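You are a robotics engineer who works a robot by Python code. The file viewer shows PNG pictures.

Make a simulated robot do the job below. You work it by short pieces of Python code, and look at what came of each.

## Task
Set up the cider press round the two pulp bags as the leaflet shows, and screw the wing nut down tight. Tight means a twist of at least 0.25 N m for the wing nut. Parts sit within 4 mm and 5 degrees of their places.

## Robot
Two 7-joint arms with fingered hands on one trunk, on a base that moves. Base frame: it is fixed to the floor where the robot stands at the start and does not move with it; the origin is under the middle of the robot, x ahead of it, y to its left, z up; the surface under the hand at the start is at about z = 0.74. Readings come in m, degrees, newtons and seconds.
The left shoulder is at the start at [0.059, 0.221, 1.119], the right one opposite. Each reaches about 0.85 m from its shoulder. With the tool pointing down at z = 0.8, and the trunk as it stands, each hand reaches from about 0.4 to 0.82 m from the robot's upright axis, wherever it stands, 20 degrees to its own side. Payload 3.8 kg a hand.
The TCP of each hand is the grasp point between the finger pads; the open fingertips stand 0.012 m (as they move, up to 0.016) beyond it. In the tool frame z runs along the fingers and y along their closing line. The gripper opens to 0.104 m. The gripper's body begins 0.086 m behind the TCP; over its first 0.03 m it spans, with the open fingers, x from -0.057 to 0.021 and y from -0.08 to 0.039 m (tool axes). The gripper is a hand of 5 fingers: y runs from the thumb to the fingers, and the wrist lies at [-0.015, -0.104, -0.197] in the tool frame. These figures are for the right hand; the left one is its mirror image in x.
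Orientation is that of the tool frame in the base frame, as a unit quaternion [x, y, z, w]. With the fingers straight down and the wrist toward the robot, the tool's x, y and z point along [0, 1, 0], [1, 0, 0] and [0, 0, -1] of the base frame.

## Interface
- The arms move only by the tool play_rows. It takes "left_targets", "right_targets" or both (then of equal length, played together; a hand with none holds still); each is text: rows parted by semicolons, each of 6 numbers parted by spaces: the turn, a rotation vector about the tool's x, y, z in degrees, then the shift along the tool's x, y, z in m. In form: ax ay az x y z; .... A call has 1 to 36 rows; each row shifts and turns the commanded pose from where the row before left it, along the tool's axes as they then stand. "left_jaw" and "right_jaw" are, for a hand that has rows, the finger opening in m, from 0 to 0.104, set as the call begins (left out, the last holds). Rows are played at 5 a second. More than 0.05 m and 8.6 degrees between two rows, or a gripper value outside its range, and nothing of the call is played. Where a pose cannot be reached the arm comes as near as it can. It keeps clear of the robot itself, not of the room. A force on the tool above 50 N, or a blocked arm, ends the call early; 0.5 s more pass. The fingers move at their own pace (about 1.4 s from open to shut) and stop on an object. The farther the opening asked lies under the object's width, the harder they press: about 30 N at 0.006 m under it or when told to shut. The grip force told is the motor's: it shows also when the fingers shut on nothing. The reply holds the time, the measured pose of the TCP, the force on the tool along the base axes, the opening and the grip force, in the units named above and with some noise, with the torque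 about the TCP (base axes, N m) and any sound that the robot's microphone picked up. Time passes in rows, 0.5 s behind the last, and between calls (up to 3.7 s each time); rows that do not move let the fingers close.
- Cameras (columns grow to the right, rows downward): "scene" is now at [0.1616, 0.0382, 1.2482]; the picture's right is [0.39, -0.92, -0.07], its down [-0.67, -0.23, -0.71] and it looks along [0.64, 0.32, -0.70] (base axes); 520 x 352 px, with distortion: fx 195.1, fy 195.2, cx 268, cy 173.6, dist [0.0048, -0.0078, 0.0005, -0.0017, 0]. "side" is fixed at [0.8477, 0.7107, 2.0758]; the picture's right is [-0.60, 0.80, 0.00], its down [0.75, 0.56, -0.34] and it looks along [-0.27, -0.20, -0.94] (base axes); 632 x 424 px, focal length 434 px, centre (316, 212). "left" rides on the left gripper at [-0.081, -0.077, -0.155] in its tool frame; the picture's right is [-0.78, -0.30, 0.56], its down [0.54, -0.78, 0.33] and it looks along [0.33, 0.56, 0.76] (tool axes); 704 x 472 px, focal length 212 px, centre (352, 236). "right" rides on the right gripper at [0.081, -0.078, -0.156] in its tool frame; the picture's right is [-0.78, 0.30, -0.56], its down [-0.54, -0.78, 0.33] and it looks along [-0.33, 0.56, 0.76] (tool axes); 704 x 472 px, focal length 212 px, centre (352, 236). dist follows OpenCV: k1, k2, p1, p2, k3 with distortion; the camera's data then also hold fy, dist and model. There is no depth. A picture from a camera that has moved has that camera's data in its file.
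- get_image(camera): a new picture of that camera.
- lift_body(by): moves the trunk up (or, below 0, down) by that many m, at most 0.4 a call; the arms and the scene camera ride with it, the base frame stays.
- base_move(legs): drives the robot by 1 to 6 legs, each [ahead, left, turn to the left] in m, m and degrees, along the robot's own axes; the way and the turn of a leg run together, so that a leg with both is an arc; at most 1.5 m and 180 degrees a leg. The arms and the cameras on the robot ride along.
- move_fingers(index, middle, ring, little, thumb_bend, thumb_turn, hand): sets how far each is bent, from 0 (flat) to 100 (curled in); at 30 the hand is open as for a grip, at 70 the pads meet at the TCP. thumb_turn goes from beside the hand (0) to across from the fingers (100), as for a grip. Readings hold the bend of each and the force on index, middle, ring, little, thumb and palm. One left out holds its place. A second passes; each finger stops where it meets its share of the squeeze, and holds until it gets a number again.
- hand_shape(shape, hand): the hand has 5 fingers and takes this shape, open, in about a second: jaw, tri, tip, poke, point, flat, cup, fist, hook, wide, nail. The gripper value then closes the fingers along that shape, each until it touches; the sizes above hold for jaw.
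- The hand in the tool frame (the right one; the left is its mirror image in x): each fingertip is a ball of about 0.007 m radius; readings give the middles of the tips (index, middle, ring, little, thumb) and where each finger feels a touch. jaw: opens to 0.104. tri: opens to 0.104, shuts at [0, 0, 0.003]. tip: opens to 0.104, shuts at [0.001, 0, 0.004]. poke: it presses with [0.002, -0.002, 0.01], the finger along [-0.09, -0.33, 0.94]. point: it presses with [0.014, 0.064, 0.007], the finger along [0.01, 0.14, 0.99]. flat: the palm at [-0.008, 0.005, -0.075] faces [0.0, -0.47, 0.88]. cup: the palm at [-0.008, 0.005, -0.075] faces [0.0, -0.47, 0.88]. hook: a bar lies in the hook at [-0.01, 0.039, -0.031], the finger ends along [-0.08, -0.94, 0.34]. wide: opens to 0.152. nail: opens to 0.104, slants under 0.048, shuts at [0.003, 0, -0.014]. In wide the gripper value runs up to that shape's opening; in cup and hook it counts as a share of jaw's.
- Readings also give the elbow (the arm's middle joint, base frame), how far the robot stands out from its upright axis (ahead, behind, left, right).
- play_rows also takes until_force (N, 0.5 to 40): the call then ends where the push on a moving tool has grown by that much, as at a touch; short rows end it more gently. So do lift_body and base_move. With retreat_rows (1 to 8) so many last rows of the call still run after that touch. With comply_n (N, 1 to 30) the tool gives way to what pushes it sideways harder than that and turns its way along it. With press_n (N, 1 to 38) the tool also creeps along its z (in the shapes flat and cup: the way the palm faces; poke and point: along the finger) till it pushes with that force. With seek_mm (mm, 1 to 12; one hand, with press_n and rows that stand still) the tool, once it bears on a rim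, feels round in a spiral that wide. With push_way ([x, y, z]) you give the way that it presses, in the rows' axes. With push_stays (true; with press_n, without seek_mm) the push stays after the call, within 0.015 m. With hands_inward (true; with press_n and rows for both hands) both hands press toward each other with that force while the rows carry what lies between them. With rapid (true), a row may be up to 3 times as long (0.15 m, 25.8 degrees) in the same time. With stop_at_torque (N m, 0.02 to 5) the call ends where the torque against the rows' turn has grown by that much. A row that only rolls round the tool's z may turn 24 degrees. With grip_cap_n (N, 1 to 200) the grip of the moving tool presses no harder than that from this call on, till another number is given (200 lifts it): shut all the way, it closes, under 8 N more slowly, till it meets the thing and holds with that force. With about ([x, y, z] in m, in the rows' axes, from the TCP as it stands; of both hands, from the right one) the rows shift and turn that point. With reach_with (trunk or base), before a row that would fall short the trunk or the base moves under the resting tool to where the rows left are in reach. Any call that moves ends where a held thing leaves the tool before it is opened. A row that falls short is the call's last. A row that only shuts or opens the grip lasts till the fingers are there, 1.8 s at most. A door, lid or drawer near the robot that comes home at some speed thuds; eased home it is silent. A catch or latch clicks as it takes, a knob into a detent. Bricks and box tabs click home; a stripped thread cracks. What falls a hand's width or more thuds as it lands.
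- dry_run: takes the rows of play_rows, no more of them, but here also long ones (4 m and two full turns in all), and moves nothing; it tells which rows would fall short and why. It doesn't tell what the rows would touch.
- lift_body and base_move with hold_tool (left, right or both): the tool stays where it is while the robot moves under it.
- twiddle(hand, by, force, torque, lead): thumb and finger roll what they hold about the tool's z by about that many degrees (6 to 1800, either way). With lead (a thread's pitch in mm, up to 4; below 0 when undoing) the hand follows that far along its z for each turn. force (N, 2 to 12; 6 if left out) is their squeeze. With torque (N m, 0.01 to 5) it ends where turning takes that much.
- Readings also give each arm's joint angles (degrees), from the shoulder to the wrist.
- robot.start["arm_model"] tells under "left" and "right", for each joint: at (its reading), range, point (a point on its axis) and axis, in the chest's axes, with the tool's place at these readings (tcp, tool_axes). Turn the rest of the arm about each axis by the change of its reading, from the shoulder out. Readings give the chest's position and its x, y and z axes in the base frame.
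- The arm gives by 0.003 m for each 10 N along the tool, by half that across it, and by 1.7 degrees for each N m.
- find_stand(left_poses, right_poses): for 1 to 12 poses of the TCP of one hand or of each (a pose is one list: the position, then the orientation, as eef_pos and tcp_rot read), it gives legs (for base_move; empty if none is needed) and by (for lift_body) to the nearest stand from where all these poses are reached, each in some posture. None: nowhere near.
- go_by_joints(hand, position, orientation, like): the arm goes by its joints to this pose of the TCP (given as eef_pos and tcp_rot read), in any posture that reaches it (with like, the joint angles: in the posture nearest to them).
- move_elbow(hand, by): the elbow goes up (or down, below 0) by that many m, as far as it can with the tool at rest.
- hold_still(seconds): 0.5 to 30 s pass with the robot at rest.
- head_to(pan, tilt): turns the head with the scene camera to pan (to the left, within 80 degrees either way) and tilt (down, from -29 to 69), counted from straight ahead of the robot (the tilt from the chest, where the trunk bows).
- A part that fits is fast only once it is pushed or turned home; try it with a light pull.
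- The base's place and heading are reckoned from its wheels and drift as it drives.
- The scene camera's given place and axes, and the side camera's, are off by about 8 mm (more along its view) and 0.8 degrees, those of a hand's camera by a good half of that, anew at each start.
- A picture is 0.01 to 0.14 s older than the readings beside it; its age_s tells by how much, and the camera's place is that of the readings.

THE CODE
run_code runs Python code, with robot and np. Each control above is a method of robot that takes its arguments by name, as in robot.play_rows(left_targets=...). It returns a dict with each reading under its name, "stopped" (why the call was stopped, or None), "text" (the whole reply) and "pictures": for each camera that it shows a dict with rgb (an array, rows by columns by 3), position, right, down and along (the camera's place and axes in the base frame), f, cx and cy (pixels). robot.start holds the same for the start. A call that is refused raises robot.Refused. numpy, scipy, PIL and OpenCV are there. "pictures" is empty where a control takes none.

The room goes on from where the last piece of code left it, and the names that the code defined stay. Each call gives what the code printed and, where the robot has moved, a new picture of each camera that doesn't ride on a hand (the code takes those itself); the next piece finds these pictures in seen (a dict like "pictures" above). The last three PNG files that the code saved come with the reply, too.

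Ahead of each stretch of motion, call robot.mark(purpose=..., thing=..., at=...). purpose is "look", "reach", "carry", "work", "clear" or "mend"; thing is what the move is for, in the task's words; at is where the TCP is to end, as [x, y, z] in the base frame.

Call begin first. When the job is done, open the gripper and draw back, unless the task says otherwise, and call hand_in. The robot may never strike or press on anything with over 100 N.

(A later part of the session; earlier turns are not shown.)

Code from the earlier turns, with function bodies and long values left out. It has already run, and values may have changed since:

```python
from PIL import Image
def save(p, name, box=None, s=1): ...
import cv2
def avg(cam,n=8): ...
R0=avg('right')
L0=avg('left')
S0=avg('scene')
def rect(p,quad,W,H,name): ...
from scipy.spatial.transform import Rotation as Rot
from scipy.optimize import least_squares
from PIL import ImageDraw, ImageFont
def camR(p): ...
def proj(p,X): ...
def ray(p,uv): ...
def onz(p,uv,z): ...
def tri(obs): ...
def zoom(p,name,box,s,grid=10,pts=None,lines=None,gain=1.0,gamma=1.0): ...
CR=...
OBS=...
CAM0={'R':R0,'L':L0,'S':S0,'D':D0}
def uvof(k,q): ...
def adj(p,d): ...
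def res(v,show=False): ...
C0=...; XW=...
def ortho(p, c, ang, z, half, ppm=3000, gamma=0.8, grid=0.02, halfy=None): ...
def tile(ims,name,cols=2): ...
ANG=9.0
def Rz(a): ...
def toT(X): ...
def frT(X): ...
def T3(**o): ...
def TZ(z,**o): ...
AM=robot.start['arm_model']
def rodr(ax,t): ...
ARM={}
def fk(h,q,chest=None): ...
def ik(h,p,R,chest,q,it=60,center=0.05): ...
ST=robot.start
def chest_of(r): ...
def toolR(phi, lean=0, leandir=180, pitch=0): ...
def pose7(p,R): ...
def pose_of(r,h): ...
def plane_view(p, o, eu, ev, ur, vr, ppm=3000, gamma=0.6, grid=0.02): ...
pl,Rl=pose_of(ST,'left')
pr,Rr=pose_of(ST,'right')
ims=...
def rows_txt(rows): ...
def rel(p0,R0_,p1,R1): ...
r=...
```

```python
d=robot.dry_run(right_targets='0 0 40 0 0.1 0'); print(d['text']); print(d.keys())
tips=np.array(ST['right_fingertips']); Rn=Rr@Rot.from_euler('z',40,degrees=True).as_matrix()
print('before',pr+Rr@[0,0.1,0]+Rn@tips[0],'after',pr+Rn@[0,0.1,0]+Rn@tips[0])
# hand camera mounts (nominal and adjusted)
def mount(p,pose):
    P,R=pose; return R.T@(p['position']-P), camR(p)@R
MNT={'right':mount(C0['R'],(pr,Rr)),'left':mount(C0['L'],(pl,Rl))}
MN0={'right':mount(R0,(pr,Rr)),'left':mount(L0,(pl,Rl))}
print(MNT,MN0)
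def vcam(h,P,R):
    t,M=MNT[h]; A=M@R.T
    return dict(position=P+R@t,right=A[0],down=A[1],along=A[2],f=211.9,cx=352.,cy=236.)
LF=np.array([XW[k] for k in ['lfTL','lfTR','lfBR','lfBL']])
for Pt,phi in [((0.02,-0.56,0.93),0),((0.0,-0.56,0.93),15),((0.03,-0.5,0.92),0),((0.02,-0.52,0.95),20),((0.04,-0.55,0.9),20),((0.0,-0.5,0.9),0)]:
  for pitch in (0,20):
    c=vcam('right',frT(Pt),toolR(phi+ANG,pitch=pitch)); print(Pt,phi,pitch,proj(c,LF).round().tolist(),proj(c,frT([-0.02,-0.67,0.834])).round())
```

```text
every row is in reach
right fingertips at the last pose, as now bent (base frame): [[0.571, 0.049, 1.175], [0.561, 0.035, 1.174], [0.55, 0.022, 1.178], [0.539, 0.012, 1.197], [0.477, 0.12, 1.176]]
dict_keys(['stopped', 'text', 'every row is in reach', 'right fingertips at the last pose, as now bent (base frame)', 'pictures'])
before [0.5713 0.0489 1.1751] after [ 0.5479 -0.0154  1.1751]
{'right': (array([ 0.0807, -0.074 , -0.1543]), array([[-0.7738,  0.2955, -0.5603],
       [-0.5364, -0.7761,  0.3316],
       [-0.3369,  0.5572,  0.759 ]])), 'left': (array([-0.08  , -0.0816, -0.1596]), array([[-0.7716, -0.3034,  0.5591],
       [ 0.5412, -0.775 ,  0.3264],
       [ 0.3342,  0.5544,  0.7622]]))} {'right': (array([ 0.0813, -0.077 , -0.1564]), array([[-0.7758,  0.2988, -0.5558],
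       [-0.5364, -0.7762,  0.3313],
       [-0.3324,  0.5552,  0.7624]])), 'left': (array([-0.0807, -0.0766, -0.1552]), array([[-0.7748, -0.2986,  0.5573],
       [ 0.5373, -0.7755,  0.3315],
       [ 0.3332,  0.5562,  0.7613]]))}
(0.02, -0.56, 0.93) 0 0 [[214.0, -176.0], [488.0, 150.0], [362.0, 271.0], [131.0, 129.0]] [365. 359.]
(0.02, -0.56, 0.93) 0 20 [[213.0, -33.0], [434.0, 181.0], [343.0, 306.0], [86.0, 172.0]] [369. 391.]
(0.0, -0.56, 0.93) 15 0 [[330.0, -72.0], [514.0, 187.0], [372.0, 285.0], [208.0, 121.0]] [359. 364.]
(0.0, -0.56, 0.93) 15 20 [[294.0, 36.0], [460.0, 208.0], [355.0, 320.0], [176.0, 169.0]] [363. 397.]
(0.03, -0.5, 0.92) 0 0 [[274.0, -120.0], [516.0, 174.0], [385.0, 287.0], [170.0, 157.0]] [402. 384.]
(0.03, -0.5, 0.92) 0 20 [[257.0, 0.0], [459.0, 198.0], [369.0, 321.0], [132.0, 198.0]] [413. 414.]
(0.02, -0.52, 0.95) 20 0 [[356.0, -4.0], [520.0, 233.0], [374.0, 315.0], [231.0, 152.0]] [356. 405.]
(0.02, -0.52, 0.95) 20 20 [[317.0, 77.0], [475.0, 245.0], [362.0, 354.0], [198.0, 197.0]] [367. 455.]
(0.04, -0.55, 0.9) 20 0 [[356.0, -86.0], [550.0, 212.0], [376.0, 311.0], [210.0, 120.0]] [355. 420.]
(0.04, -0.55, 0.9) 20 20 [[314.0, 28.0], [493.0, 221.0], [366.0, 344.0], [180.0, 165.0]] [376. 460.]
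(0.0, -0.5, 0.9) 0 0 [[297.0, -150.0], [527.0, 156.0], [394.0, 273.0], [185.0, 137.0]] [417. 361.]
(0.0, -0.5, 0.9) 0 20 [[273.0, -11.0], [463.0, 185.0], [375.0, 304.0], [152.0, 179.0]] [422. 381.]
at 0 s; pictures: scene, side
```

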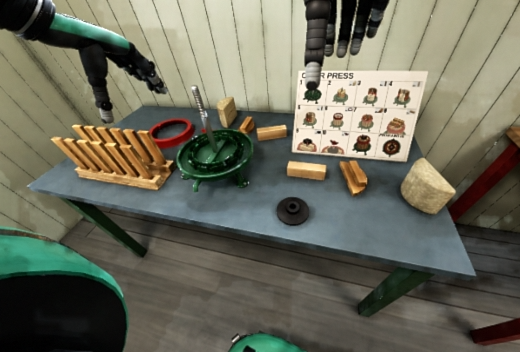

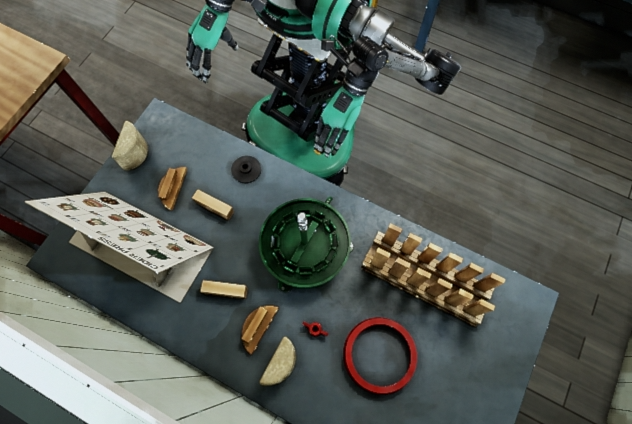

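```python
from matplotlib.path import Path as MPath
```

```text
Traceback (most recent call last):
  File "code13", line 2, in <module>
    from matplotlib.path import Path as MPath
ModuleNotFoundError: No module named 'matplotlib'
at 0 s; pictures: none, as the robot has not moved
```

```python
HM=np.zeros((472,704),np.uint8)
cv2.fillPoly(HM,[np.int32([(348,218),(400,192),(440,200),(500,240),(540,280),(704,305),(704,472),(490,472),(470,390),(422,305),(375,340),(308,360),(308,338),(356,288),(395,255),(356,242)])],1)
gu,gv=np.meshgrid(np.linspace(0.02,0.98,9),np.linspace(0.12,0.98,7))
G=LF[0]+gu[...,None]*(LF[1]-LF[0])+gv[...,None]*(LF[3]-LF[0])
best=[]
import itertools
for x,y,z,phi,pitch in itertools.product([-0.08,-0.04,0,0.03],[-0.66,-0.62,-0.58,-0.54,-0.5],[0.9,0.93,0.96,1.0],[-30,-20,-10,0,10],[0,10,20,30]):
    c=vcam('right',frT((x,y,z)),toolR(phi+ANG,pitch=pitch)); q=proj(c,G)
    ok=(q[...,0]>0)&(q[...,0]<703)&(q[...,1]>0)&(q[...,1]<471)
    qi=np.clip(q,0,[703,471]).astype(int); ok&=HM[qi[...,1],qi[...,0]]==0
    area=cv2.contourArea(np.float32([q[0,4],q[0,-1],q[2,-1],q[2,4]]))
    best.append((ok.mean().round(2),round(area),x,y,z,phi,pitch))
best.sort(reverse=True)
for b in best[:15]: print(b)
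CH=chest_of(ST)
q=ARM['right']['q0']
for Pt,R in [((-0.1,-0.5,1.05),toolR(ANG,pitch=10)),((-0.04,-0.6,0.96),toolR(ANG,pitch=25)),((-0.05,-0.65,0.92),toolR(-30+ANG)),((-0.05,-0.675,0.9),toolR(-73+ANG,10,206)),((-0.05,-0.675,0.815),toolR(-73+ANG,10,206))]:
    q,e,m=ik('right',frT(Pt),R,CH,q); print(np.degrees(q).round(),round(e,4),round(m),fk('right',q,CH)[2][3])
```

```text
(np.float64(1.0), 5176, 0, -0.58, 1.0, -10, 20)
(np.float64(1.0), 5076, 0, -0.54, 1.0, -20, 20)
(np.float64(1.0), 5072, 0, -0.62, 1.0, 0, 20)
(np.float64(1.0), 4823, -0.04, -0.66, 1.0, 0, 20)
(np.float64(1.0), 4818, 0, -0.5, 1.0, -30, 20)
(np.float64(1.0), 4776, 0, -0.62, 1.0, 0, 30)
(np.float64(1.0), 4736, -0.04, -0.66, 0.96, 0, 30)
(np.float64(1.0), 4587, -0.04, -0.54, 1.0, -20, 20)
(np.float64(1.0), 4551, -0.04, -0.58, 1.0, -10, 20)
(np.float64(1.0), 4498, -0.04, -0.62, 0.93, 0, 30)
(np.float64(1.0), 4481, -0.04, -0.58, 0.96, -10, 30)
(np.float64(1.0), 4452, -0.04, -0.66, 1.0, 0, 30)
(np.float64(1.0), 4300, -0.04, -0.62, 0.96, 0, 30)
(np.float64(1.0), 4219, -0.04, -0.58, 1.0, -10, 30)
(np.float64(1.0), 4208, -0.08, -0.62, 0.96, 0, 20)
[ 119.   38.  -94.  106. -115.   70. -114.] 0.0 38 [ 0.2947 -0.3754  1.2005]
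[  99.   51.  -94.  106. -147.   50. -110.] 0.0 17 [ 0.265  -0.4297  1.1161]
[ 108.   39. -101.   88. -120.   73. -104.] 0.0 42 [ 0.3017 -0.3833  1.1468]
[ 109.   32. -108.   81. -118.   86.  -60.] 0.0 29 [ 0.3188 -0.3525  1.1533]
[ 100.   30. -109.   77. -124.   80.  -56.] 0.0 35 [ 0.3253 -0.3433  1.1104]
at 0 s; pictures: none, as the robot has not moved
```

```python
best=[]
for x,y,z,phi,pitch in itertools.product([0,0.03,0.06],[-0.66,-0.62,-0.58,-0.54,-0.5],[0.93,0.96,1.0,1.03],[-30,-20,-10,0,10],[0,10,20,30]):
    c=vcam('right',frT((x,y,z)),toolR(phi+ANG,pitch=pitch)); q=proj(c,G)
    ok=(q[...,0]>0)&(q[...,0]<703)&(q[...,1]>0)&(q[...,1]<471)
    qi=np.clip(q,0,[703,471]).astype(int); ok&=HM[qi[...,1],qi[...,0]]==0
    area=cv2.contourArea(np.float32([q[0,4],q[0,-1],q[2,-1],q[2,4]]))
    if ok[:5].all(): best.append((round(area),ok.mean().round(2),x,y,z,phi,pitch))
best.sort(reverse=True)
for b in best[:8]: print(b)

from scipy.spatial.transform import Slerp
from scipy.interpolate import CubicSpline, PchipInterpolator
LAST=dict(ST)
LOG=[]
def upd(r):
    for k,v in r.items():
        if k not in('pictures','text'): LAST[k]=v
    LOG.append({k:v for k,v in r.items() if k!='pictures'})
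    return r
def cur(h): return pose_of(LAST,h)
def path(start,wps,step=0.04,astep=7.5,ease=True,rc=0.04):
    """poses along a polyline with rounded corners; wps list of (p,R)"""
    P=[start[0]]+[np.array(w[0],float) for w in wps]; Rs=[start[1]]+[w[1] for w in wps]
    L=[max(np.linalg.norm(P[i+1]-P[i])/step,np.degrees(Rot.from_matrix(Rs[i].T@Rs[i+1]).magnitude())/astep,1e-3) for i in range(len(P)-1)]
    S=np.r_[0,np.cumsum(L)]; sl=Slerp(S,Rot.from_matrix(Rs)); P=np.array(P)
    def at(s):
        s=np.clip(s,0,S[-1]); return np.array([np.interp(s,S,P[:,k]) for k in range(3)]).T, sl(s)
    tot=S[-1]
    if ease and tot>1.5:
        n=int(np.ceil(tot+1.0)); w=np.ones(n); w[0]=0.6; w[-1]=0.4
    else:
        n=max(1,int(np.ceil(tot-1e-6))); w=np.ones(n)
    ss=np.cumsum(w)/w.sum()*tot; out=[]
    for s in ss:
        hw=min(rc/step,s,tot-s)
        pp,rr=at(s+hw*np.linspace(-1,1,7)); out.append((pp.mean(0),rr.mean().as_matrix()))
    return out
def to_rows(start,poses):
    rows=[];a=start
    for b in poses: rows.append(rel(*a,*b)); a=b
    return rows
def show(r,hs=('left','right')):
    if r.get('stopped'): print('STOPPED:',r['stopped'])
    for h in hs:
        p,R=pose_of(r,h); RT=Rz(ANG).T@R
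        print(h,'T',toT(p),'phi %.1f'%np.degrees(np.arctan2(RT[1,1],RT[0,1])),'z',RT[:,2].round(3),'F',(np.array(r[h+'_contact_force'])@Rz(ANG)).round(1),'M',(np.array(r[h+'_moment'])@Rz(ANG)).round(2),'w',r[h+'_gripper_width'],'g',r[h+'_grip_force'])
        print('   q',r[h+'_joint angles'],'ff',r[h+'_finger forces'],'bend',r[h+'_bend'],'elbow',toT(r[h+'_elbow']).round(3))
    ex=[l for l in r['text'].split('\n') if not any(l.startswith(k) for k in ('left_','right_','time_s','trunk travel','robot x','stands out','chest','head pan'))]
    print('t',r['time_s'],'|',' / '.join(ex))
def dry(h,wps,start=None):
    st=cur(h); poses=path(st,wps,step=0.1,astep=15,ease=False)
    d=robot.dry_run(**{h+'_targets':rows_txt(to_rows(st,poses))}); return d['text'].split('\n')[0]
def go(h,wps,jaw=None,step=0.04,astep=7.5,still=0,rc=0.04,quiet=False,ease=True,**kw):
    st=cur(h); poses=path(st,wps,step,astep,ease=ease,rc=rc); rows=to_rows(st,poses)+[np.zeros(6)]*still
    while rows:
        a=dict(kw); a[h+'_targets']=rows_txt(rows[:36]); rows=rows[36:]
        if jaw is not None: a[h+'_jaw']=jaw
        r=upd(robot.play_rows(**a))
        if r['stopped']: break
    if not quiet: show(r,(h,))
    return r
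def TP(x,y,z,phi,lean=0,leandir=180,pitch=0): return frT((x,y,z)),toolR(phi+ANG,lean,leandir+ANG,pitch)
print(dry('right',[TP(0.03,-0.57,1.0,-10,pitch=20),TP(-0.05,-0.675,0.9,-73,10,197),TP(-0.05,-0.675,0.815,-73,10,197)]))
```

```text
(6614, np.float64(0.97), 0.06, -0.66, 1.03, 0, 20)
(5951, np.float64(0.97), 0.06, -0.62, 1.03, 0, 30)
(5829, np.float64(1.0), 0.03, -0.66, 1.03, 0, 20)
(5654, np.float64(0.98), 0, -0.66, 0.96, 0, 30)
(5632, np.float64(1.0), 0.06, -0.66, 1.03, 10, 30)
(5503, np.float64(0.98), 0, -0.62, 1.03, -10, 20)
(5494, np.float64(0.98), 0.03, -0.54, 1.0, -20, 20)
(5339, np.float64(1.0), 0.06, -0.58, 1.03, 0, 30)
every row is in reach
at 0 s; pictures: scene, side
```

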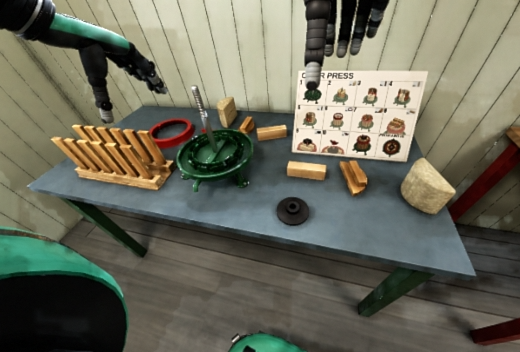

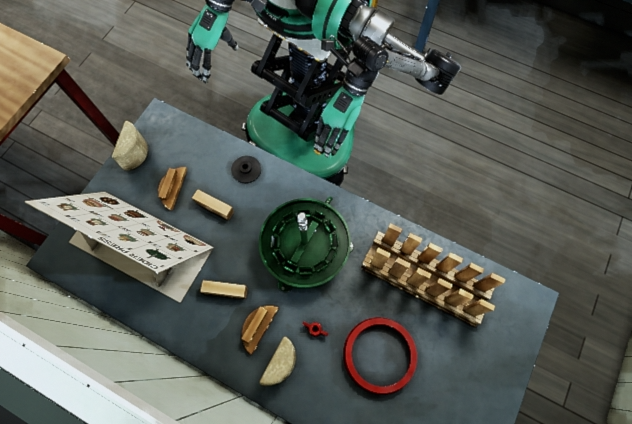

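```python
def mark(purpose,thing,p): robot.mark(purpose=purpose,thing=thing,at=[float(v) for v in p])
PICS=[]
def snap(cam,n=4,tag=''):
    p=avg(cam,n); p['cam']=cam; p['tag']=tag; p['state']=dict(LAST); PICS.append(p); return p
w=TP(0.03,-0.65,1.01,-2,pitch=21)
mark('reach','right pulp bag (reading the leaflet on the way)',w[0])
r=go('right',[w],still=1)
print(r['text'])
R1=snap('right',6,'leaflet'); S1=snap('scene',4); D1=snap('side',4)
save(R1,'a.png',None,2)
c=vcam('right',*cur('right')); c['rgb']=R1['rgb']
rect(R1,proj(c,LF)-0.5,1500,1060,'b.png')
```

```text
right T [ 0.0297 -0.6497  1.0106] phi -2.1 z [ 0.354 -0.012 -0.935] F [ 0.4  0.6 -0.5] M [-0.02  0.03  0.01] w 0.104 g 0.0
   q [107.8, 42.7, -95.4, 83.3, -124.9, 45.6, -129.5] ff [0.0, 0.0, 0.0, 0.0, 0.0, 0.1] bend [30.0, 30.0, 30.0, 30.0, 30.0, 97.0] elbow [-0.435 -0.802  1.152]
t 3.6 | right joints allow a turn about the tool's z of: [100.0, -20.0]
time_s: 3.6
left_eef_pos: [0.3778, 0.4021, 1.1111]
left_tcp_rot: [0.707, 0.708, 0.0, 0.0]
left_contact_force: [-1.1, -0.2, 0.8]
left_moment: [0.03, 0.03, -0.01]
left_gripper_width: 0.1036
left_grip_force: 0.1
left_shape: jaw
left_bend: [30.0, 30.0, 30.0, 30.0, 30.0, 97.0]
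left_finger forces: [0.0, 0.0, 0.0, 0.0, 0.0, 0.0]
left_fingertips: [[-0.006, 0.0578, 0.0031], [0.0118, 0.0592, 0.004], [0.0282, 0.0601, -0.0004], [0.0434, 0.0571, -0.0188], [-0.0006, -0.0596, 0.0021]]
left_joint angles: [-21.9, 78.0, 74.7, 123.6, 89.5, -97.1, 22.1]
left_elbow: [0.0476, 0.5138, 1.0895]
right_eef_pos: [0.7253, -0.1727, 1.0106]
right_tcp_rot: [0.652, 0.736, 0.135, 0.119]
right_contact_force: [0.3, 0.7, -0.5]
right_moment: [-0.03, 0.03, 0.01]
right_gripper_width: 0.104
right_grip_force: 0.0
right_shape: jaw
right_bend: [30.0, 30.0, 30.0, 30.0, 30.0, 97.0]
right_finger forces: [0.0, 0.0, 0.0, 0.0, 0.0, 0.1]
right_fingertips: [[0.006, 0.0583, 0.0029], [-0.0113, 0.0589, 0.004], [-0.0273, 0.0587, -0.0001], [-0.0431, 0.0572, -0.0186], [-0.0003, -0.0594, 0.0026]]
right_joint angles: [107.8, 42.7, -95.4, 83.3, -124.9, 45.6, -129.5]
right_elbow: [0.2905, -0.396, 1.1515]
right joints allow a turn about the tool's z of: [100.0, -20.0]
trunk travel left (down, up): [-0.2, 0.256]
robot x, y, heading: [0.0002, -0.005, 0.2]
stands out: [0.794, 0.316, 0.577, 0.467]
chest position: [0.02, 0.0001, 1.1265]
chest axes: [[0.9854, 0.0, -0.1702], [0.0, 1.0, 0.0], [0.1702, 0.0, 0.9854]]
head pan, tilt: [23.2, 35.6]
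at 4 s; pictures: scene, side, a.png, b.png
```

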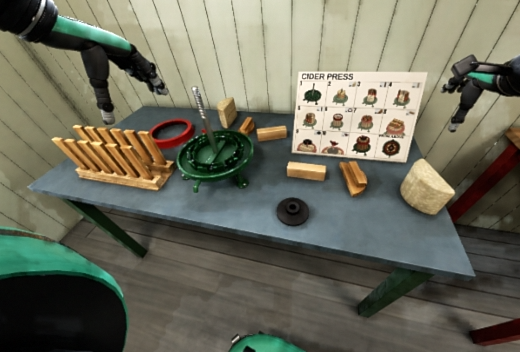

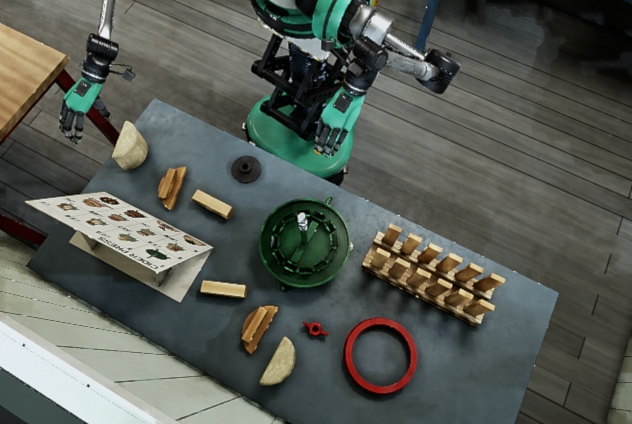

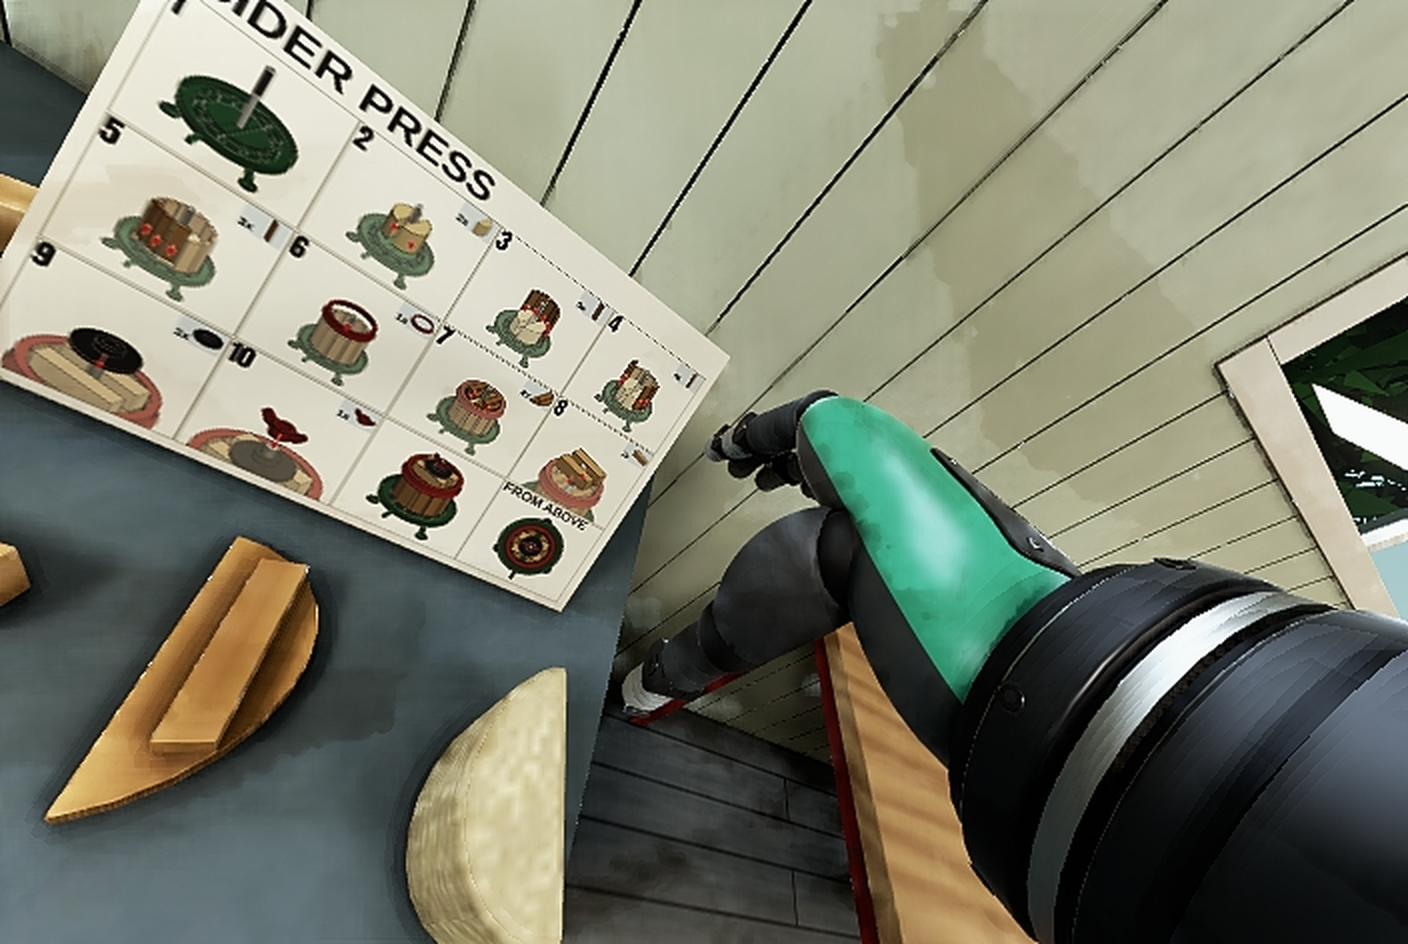

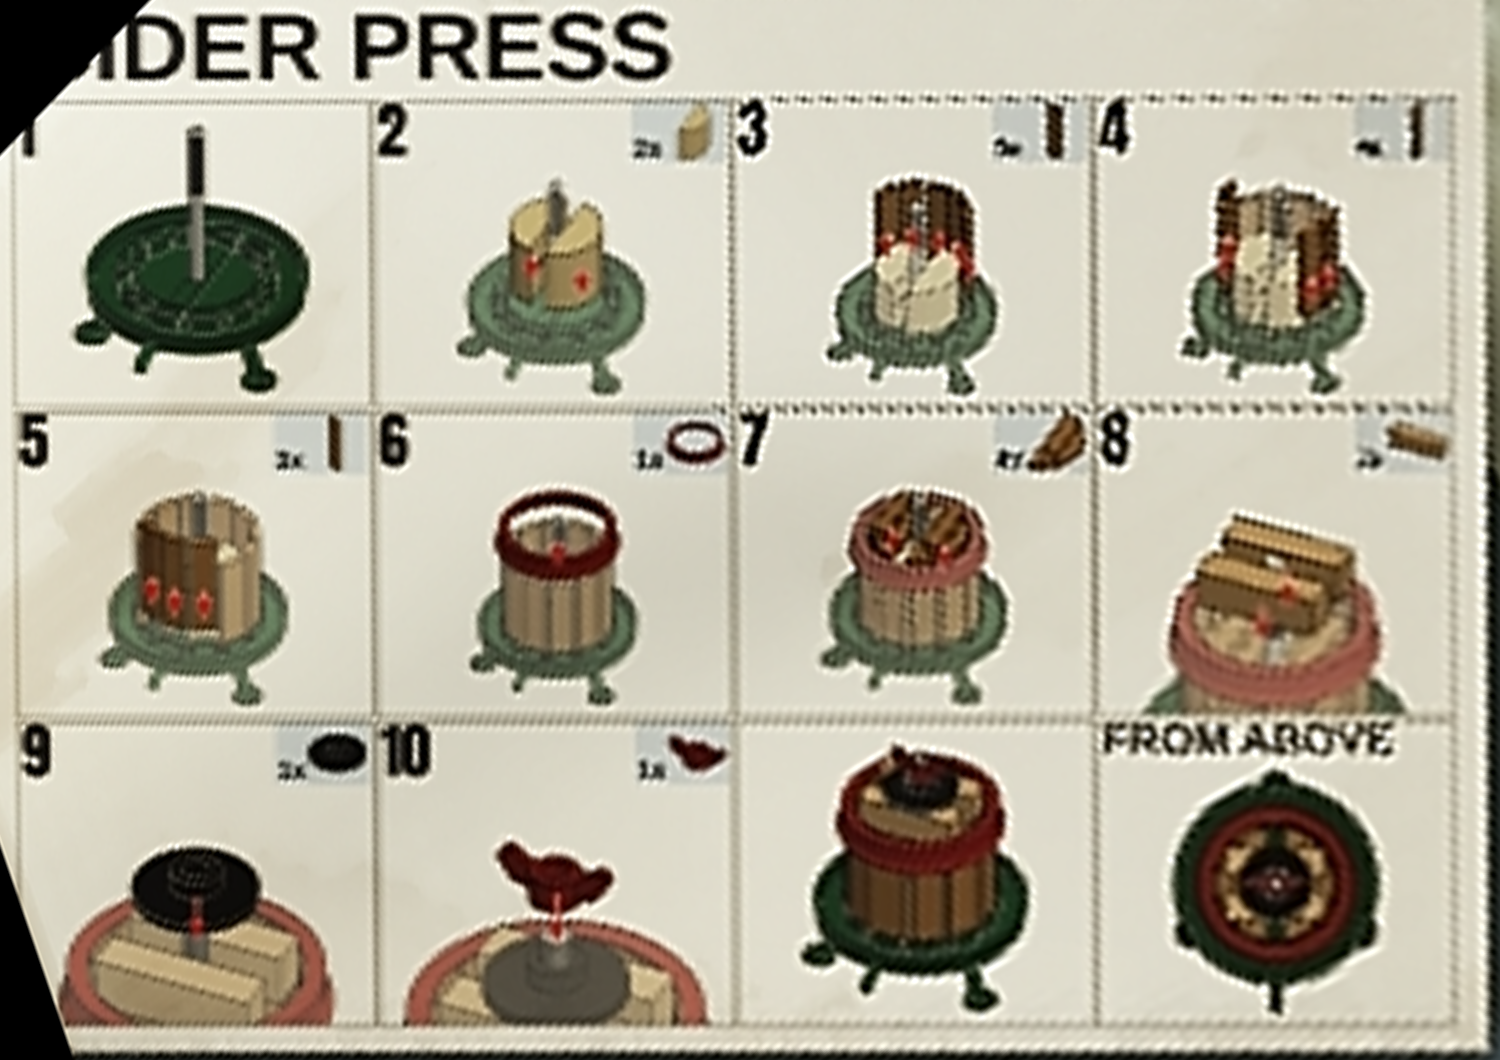

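```python
zoom(R1,'a.png',(0,250,320,472),4.5,20,gamma=0.8)
zoom(R1,'b.png',(0,0,380,320),3.8,20,gamma=1)
print({k:R1[k] for k in R1 if k not in('rgb','state')})
```

```text
{'position': array([ 0.5876, -0.1076,  1.1284]), 'right': array([ 0.1727, -0.7617,  0.6245]), 'down': array([-0.5392, -0.6038, -0.5872]), 'along': array([ 0.8243, -0.2353, -0.5149]), 'f': 211.9, 'cx': 352.0, 'cy': 236.0, 'age_s': 0.029, 'cam': 'right', 'tag': 'leaflet'}
at 4 s; pictures: a.png, b.png
```

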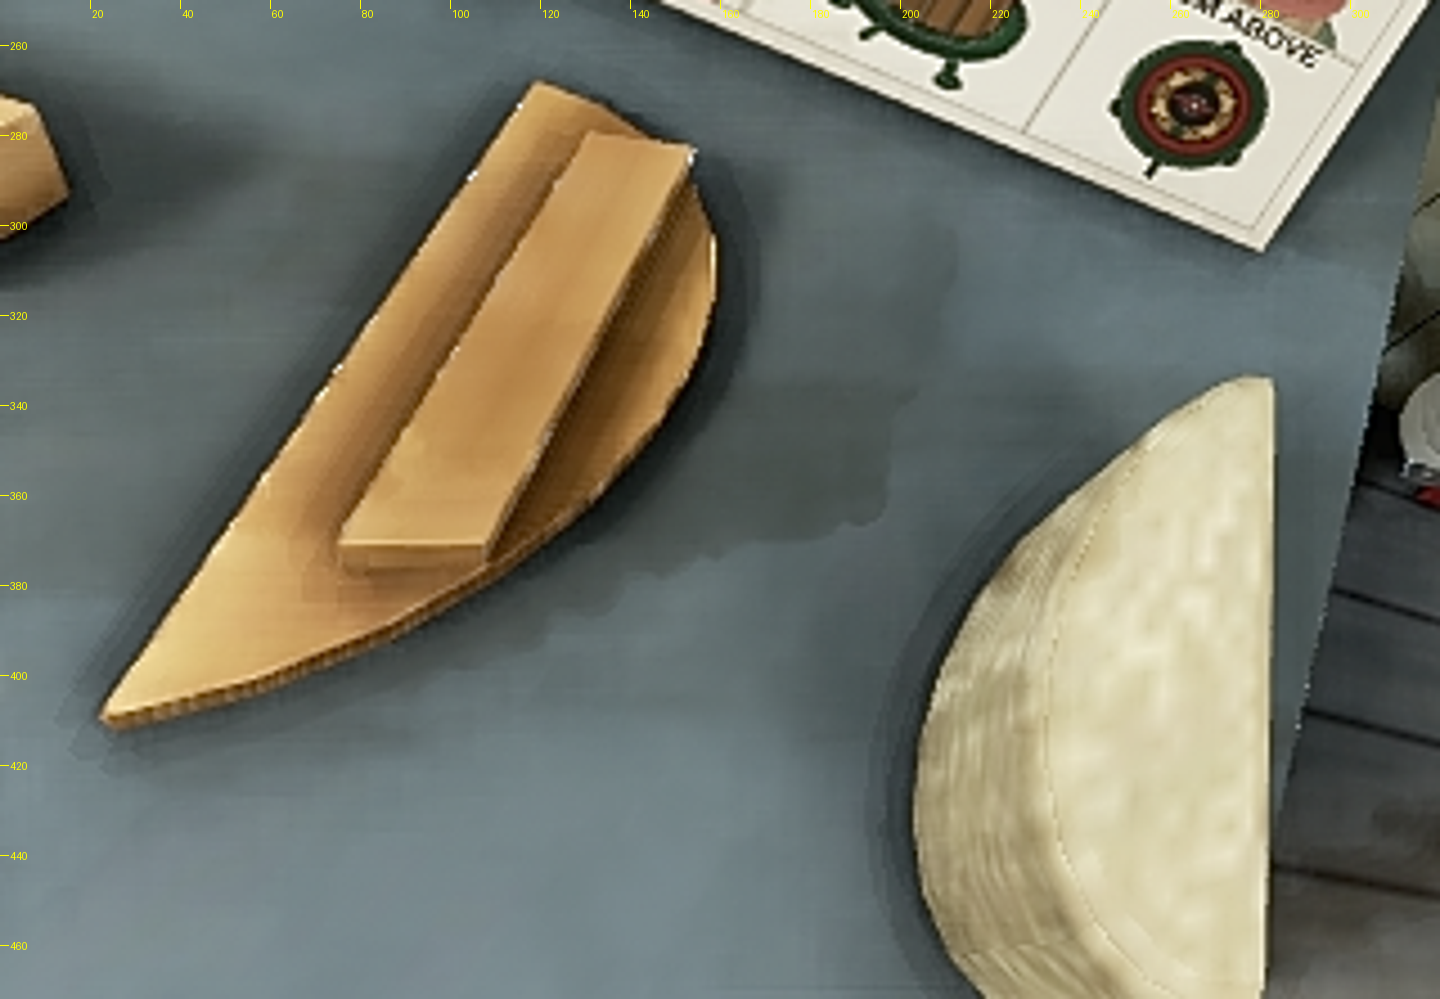

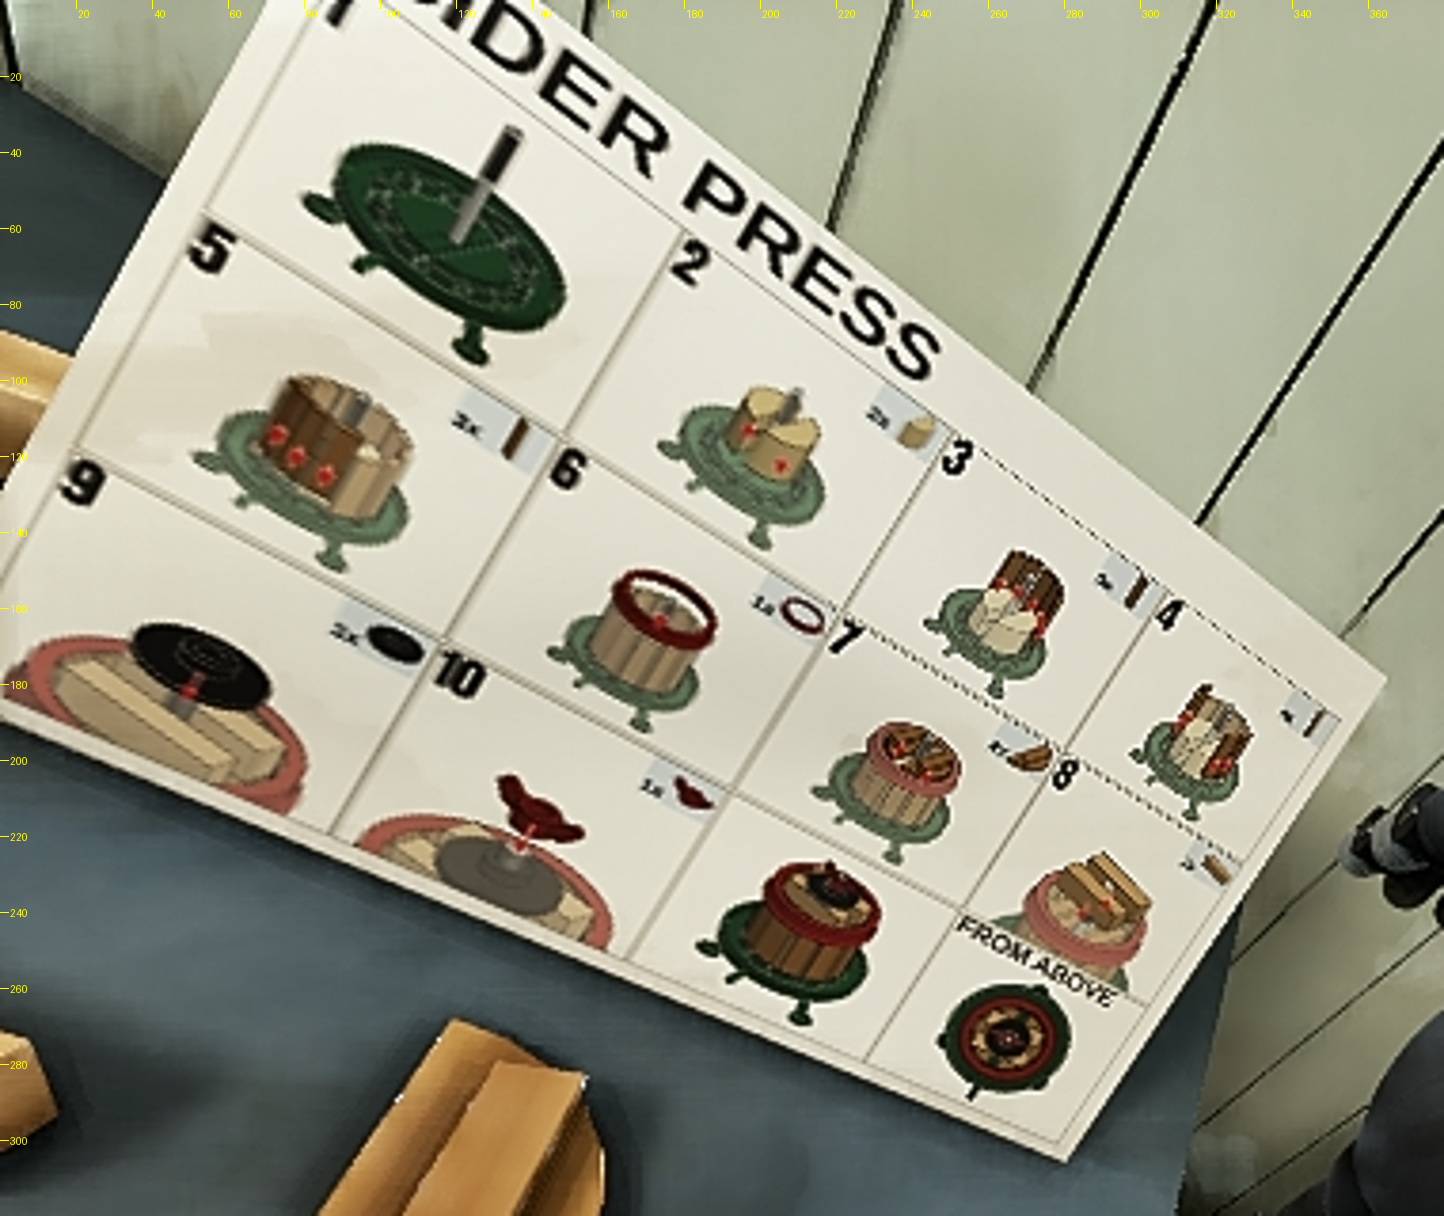

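```python
# camera corrections in the camera's own frame
def corr(p,d):
    q=dict(p); M=camR(p); q['position']=p['position']+M.T@d[:3]
    M2=Rot.from_rotvec(d[3:6]).as_matrix().T@M
    q['right'],q['down'],q['along']=M2; return q
CAM0['R1']=R1; KIND={'R':'right','R1':'right','L':'left','S':'scene','D':'side'}
CR['R1a']=('R1',0,250,4.5); CR['R1b']=('R1',0,0,3.8)
OBS['lfTR']['R1b']=(1387,679); OBS['lfBR']['R1a']=(1264,252)
OBS['Afr']['R1a']=(34,104)
OBS['c_nr']=dict(Lb=(741,433),Sb=(700,672),Db=(796,341),Rb=(809,940),R1a=(487,545))
OBS['c_nl']=dict(Lb=(703,484),Sb=(658,678),Db=(830,346),Rb=(766,938),R1a=(338,543))
OBS['c_fl']=dict(Lb=(449,464),Sb=(602,555),Db=(775,492),Rb=(766,757),R1a=(590,130))
OBS['c_fr']=dict(Lb=(478,425),Sb=(638,553),Db=(744,486),Rb=(807,760),R1a=(697,147))
OBS['p_n']=dict(Lb=(736,568),Sb=(620,735),Db=(880,336),Rb=(712,985),R1a=(99,714))
OBS['p_f']=dict(Lb=(372,533),Sb=(550,558),Db=(803,548),Rb=(712,720),R1a=(533,80))
KS=['right','left','scene','side']
FLAT=[['Anl','Afl','Afr','Anr','Bfl','Bnl','Bfr','Bnr'],['tNL','Anl0','Anr0'],['lfTL','lfTR'],['lfBL','lfBR'],[a+str(i) for a in 'fb' for i in range(1,7)],['c_nr','c_nl','c_fl','c_fr'],['p_n','p_f']]
def ba(show=()):
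    names=list(OBS)
    X0=np.array([tri([(CAM0[uvof(k,q)[0]],uvof(k,q)[1]) for k,q in OBS[n].items()])[0] for n in names])
    def res(v,out=False):
        D={k:v[6*i:6*i+6] for i,k in enumerate(KS)}
        C={c:corr(CAM0[c],D[KIND[c]]) for c in CAM0}
        X=dict(zip(names,v[24:].reshape(-1,3))); r=[]
        for n in names:
            e=[proj(C[uvof(k,q)[0]],X[n])-uvof(k,q)[1] for k,q in OBS[n].items()]
            r+=list(np.ravel(e)/0.4)
            if out and n in show: print(n,toT(X[n]),np.round(np.ravel(e),1))
        for i,c in enumerate(KS):
            sp,sr=(0.003,0.3) if i<2 else (0.006,0.55)
            r+=list(v[6*i:6*i+3]/sp)+list(v[6*i+3:6*i+6]/np.radians(sr))
        r+=list((X['sp1']-X['sp0'])[:2]/0.001)
        for grp in FLAT:
            z=np.array([X[g][2] for g in grp]); r+=list((z-z.mean())/0.0005)
        return (D,C,X) if out else np.array(r)
    s=least_squares(res,np.r_[np.zeros(24),X0.ravel()],loss='soft_l1',x_scale=0.01)
    D,C,X=res(s.x,True)
    sd=np.sqrt(np.diag(np.linalg.inv(s.jac.T@s.jac)))
    for i,k in enumerate(KS): print(k,D[k][:3],np.degrees(D[k][3:]),'sd',sd[6*i:6*i+3],np.degrees(sd[6*i+3:6*i+6]))
    return D,C,X
DC,C0,XW=ba(show=['lfTR','lfBR','Afr','c_nr','c_nl','c_fl','c_fr','p_n','p_f','sp1','sp0','tNL','f1','f6','Anr0'])
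def cal(p): return corr(p,DC[p['cam']])
cb=frT([-0.02,-0.67,0])
tile([ortho(C0['R1'],cb,ANG,0.835,0.09,4000,0.9),ortho(C0['D'],cb,ANG,0.835,0.09,4000,0.9),ortho(C0['R1'],cb,ANG,0.731,0.09,4000,0.9),ortho(C0['L'],cb,ANG,0.731,0.09,4000,0.9)],'a.png')
```

```text
lfTR [ 0.2923 -0.6751  1.0019] [ 0.2 -0.   0.1  0.1  0.2  0.2  0.1 -0. ]
lfBR [ 0.1407 -0.6785  0.7426] [ 0.3  0.1  0.1 -0.1 -0.7  0.1 -0.5 -0.1]
Afr [ 0.0309 -0.393   0.7821] [ 0.1 -0.  -0.2 -0.4 -0.4  0.1  0.1 -0.1  0.   0.1]
Anr0 [-0.     -0.3938  0.7359] [-0.5 -0.1 -0.  -0.4  0.1  0.4]
tNL [-0.2432  0.7448  0.7359] [ 0.6  0.  -0.7 -1.  -0.1  0.1]
f1 [-0.1328  0.2197  0.9172] [ 0.3  0.   0.1 -0.1  0.2  0.1]
f6 [-0.1336  0.5176  0.9171] [ 0.2  0.1  0.1 -0.1]
sp1 [-0.0035 -0.0001  1.0531] [ 0.1 -0.   0.2  0.2 -0.3 -0.4  0.2 -0.1]
sp0 [-0.004  -0.0001  0.8206] [ 0.2  0.1 -0.6  0.1]
c_nr [-0.0228 -0.5203  0.7764] [ 0.3  0.1 -0.3  0.2 -0.  -0.  -0.1  0.2  0.1 -0.2]
c_nl [-0.0283 -0.4975  0.776 ] [ 0.2 -0.4 -0.4 -0.5 -0.1  0.6  0.3 -0.5 -0.1  0.1]
c_fl [ 0.0708 -0.471   0.7765] [-0.2  0.6 -0.1  0.2  0.2 -0.2  0.4 -0.6  0.2  0.2]
c_fr [ 0.0777 -0.4936  0.7763] [-0.1  0.1  0.1  0.  -0.6 -0.3 -0.2  0.2 -0.  -0.1]
p_n [-0.0573 -0.4837  0.7551] [-0.8  0.   0.8 -0.3  0.2  0.1  0.1  0.2  0.   0.1]
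p_f [ 0.089  -0.4441  0.7549] [-0.2  0.2  0.2 -0.   0.5 -0.7  0.7  0.   0.1 -0.1]
right [ 0.001  -0.0005  0.0016] [ 0.2653  0.24   -0.0728] sd [0.0025 0.0024 0.0023] [0.1412 0.1273 0.1581]
left [-0.0022  0.0024 -0.0081] [-0.1784 -0.0799  0.2201] sd [0.0024 0.0026 0.0025] [0.153  0.1475 0.1214]
scene [ 0.0028 -0.0033 -0.0013] [-0.2533 -0.6457  0.0828] sd [0.0029 0.0036 0.0027] [0.2531 0.142  0.1188]
side [0.0033 0.001  0.0092] [-0.0034 -0.6211 -0.1123] sd [0.0039 0.0041 0.0038] [0.182  0.1823 0.1416]
at 4 s; pictures: a.png
```

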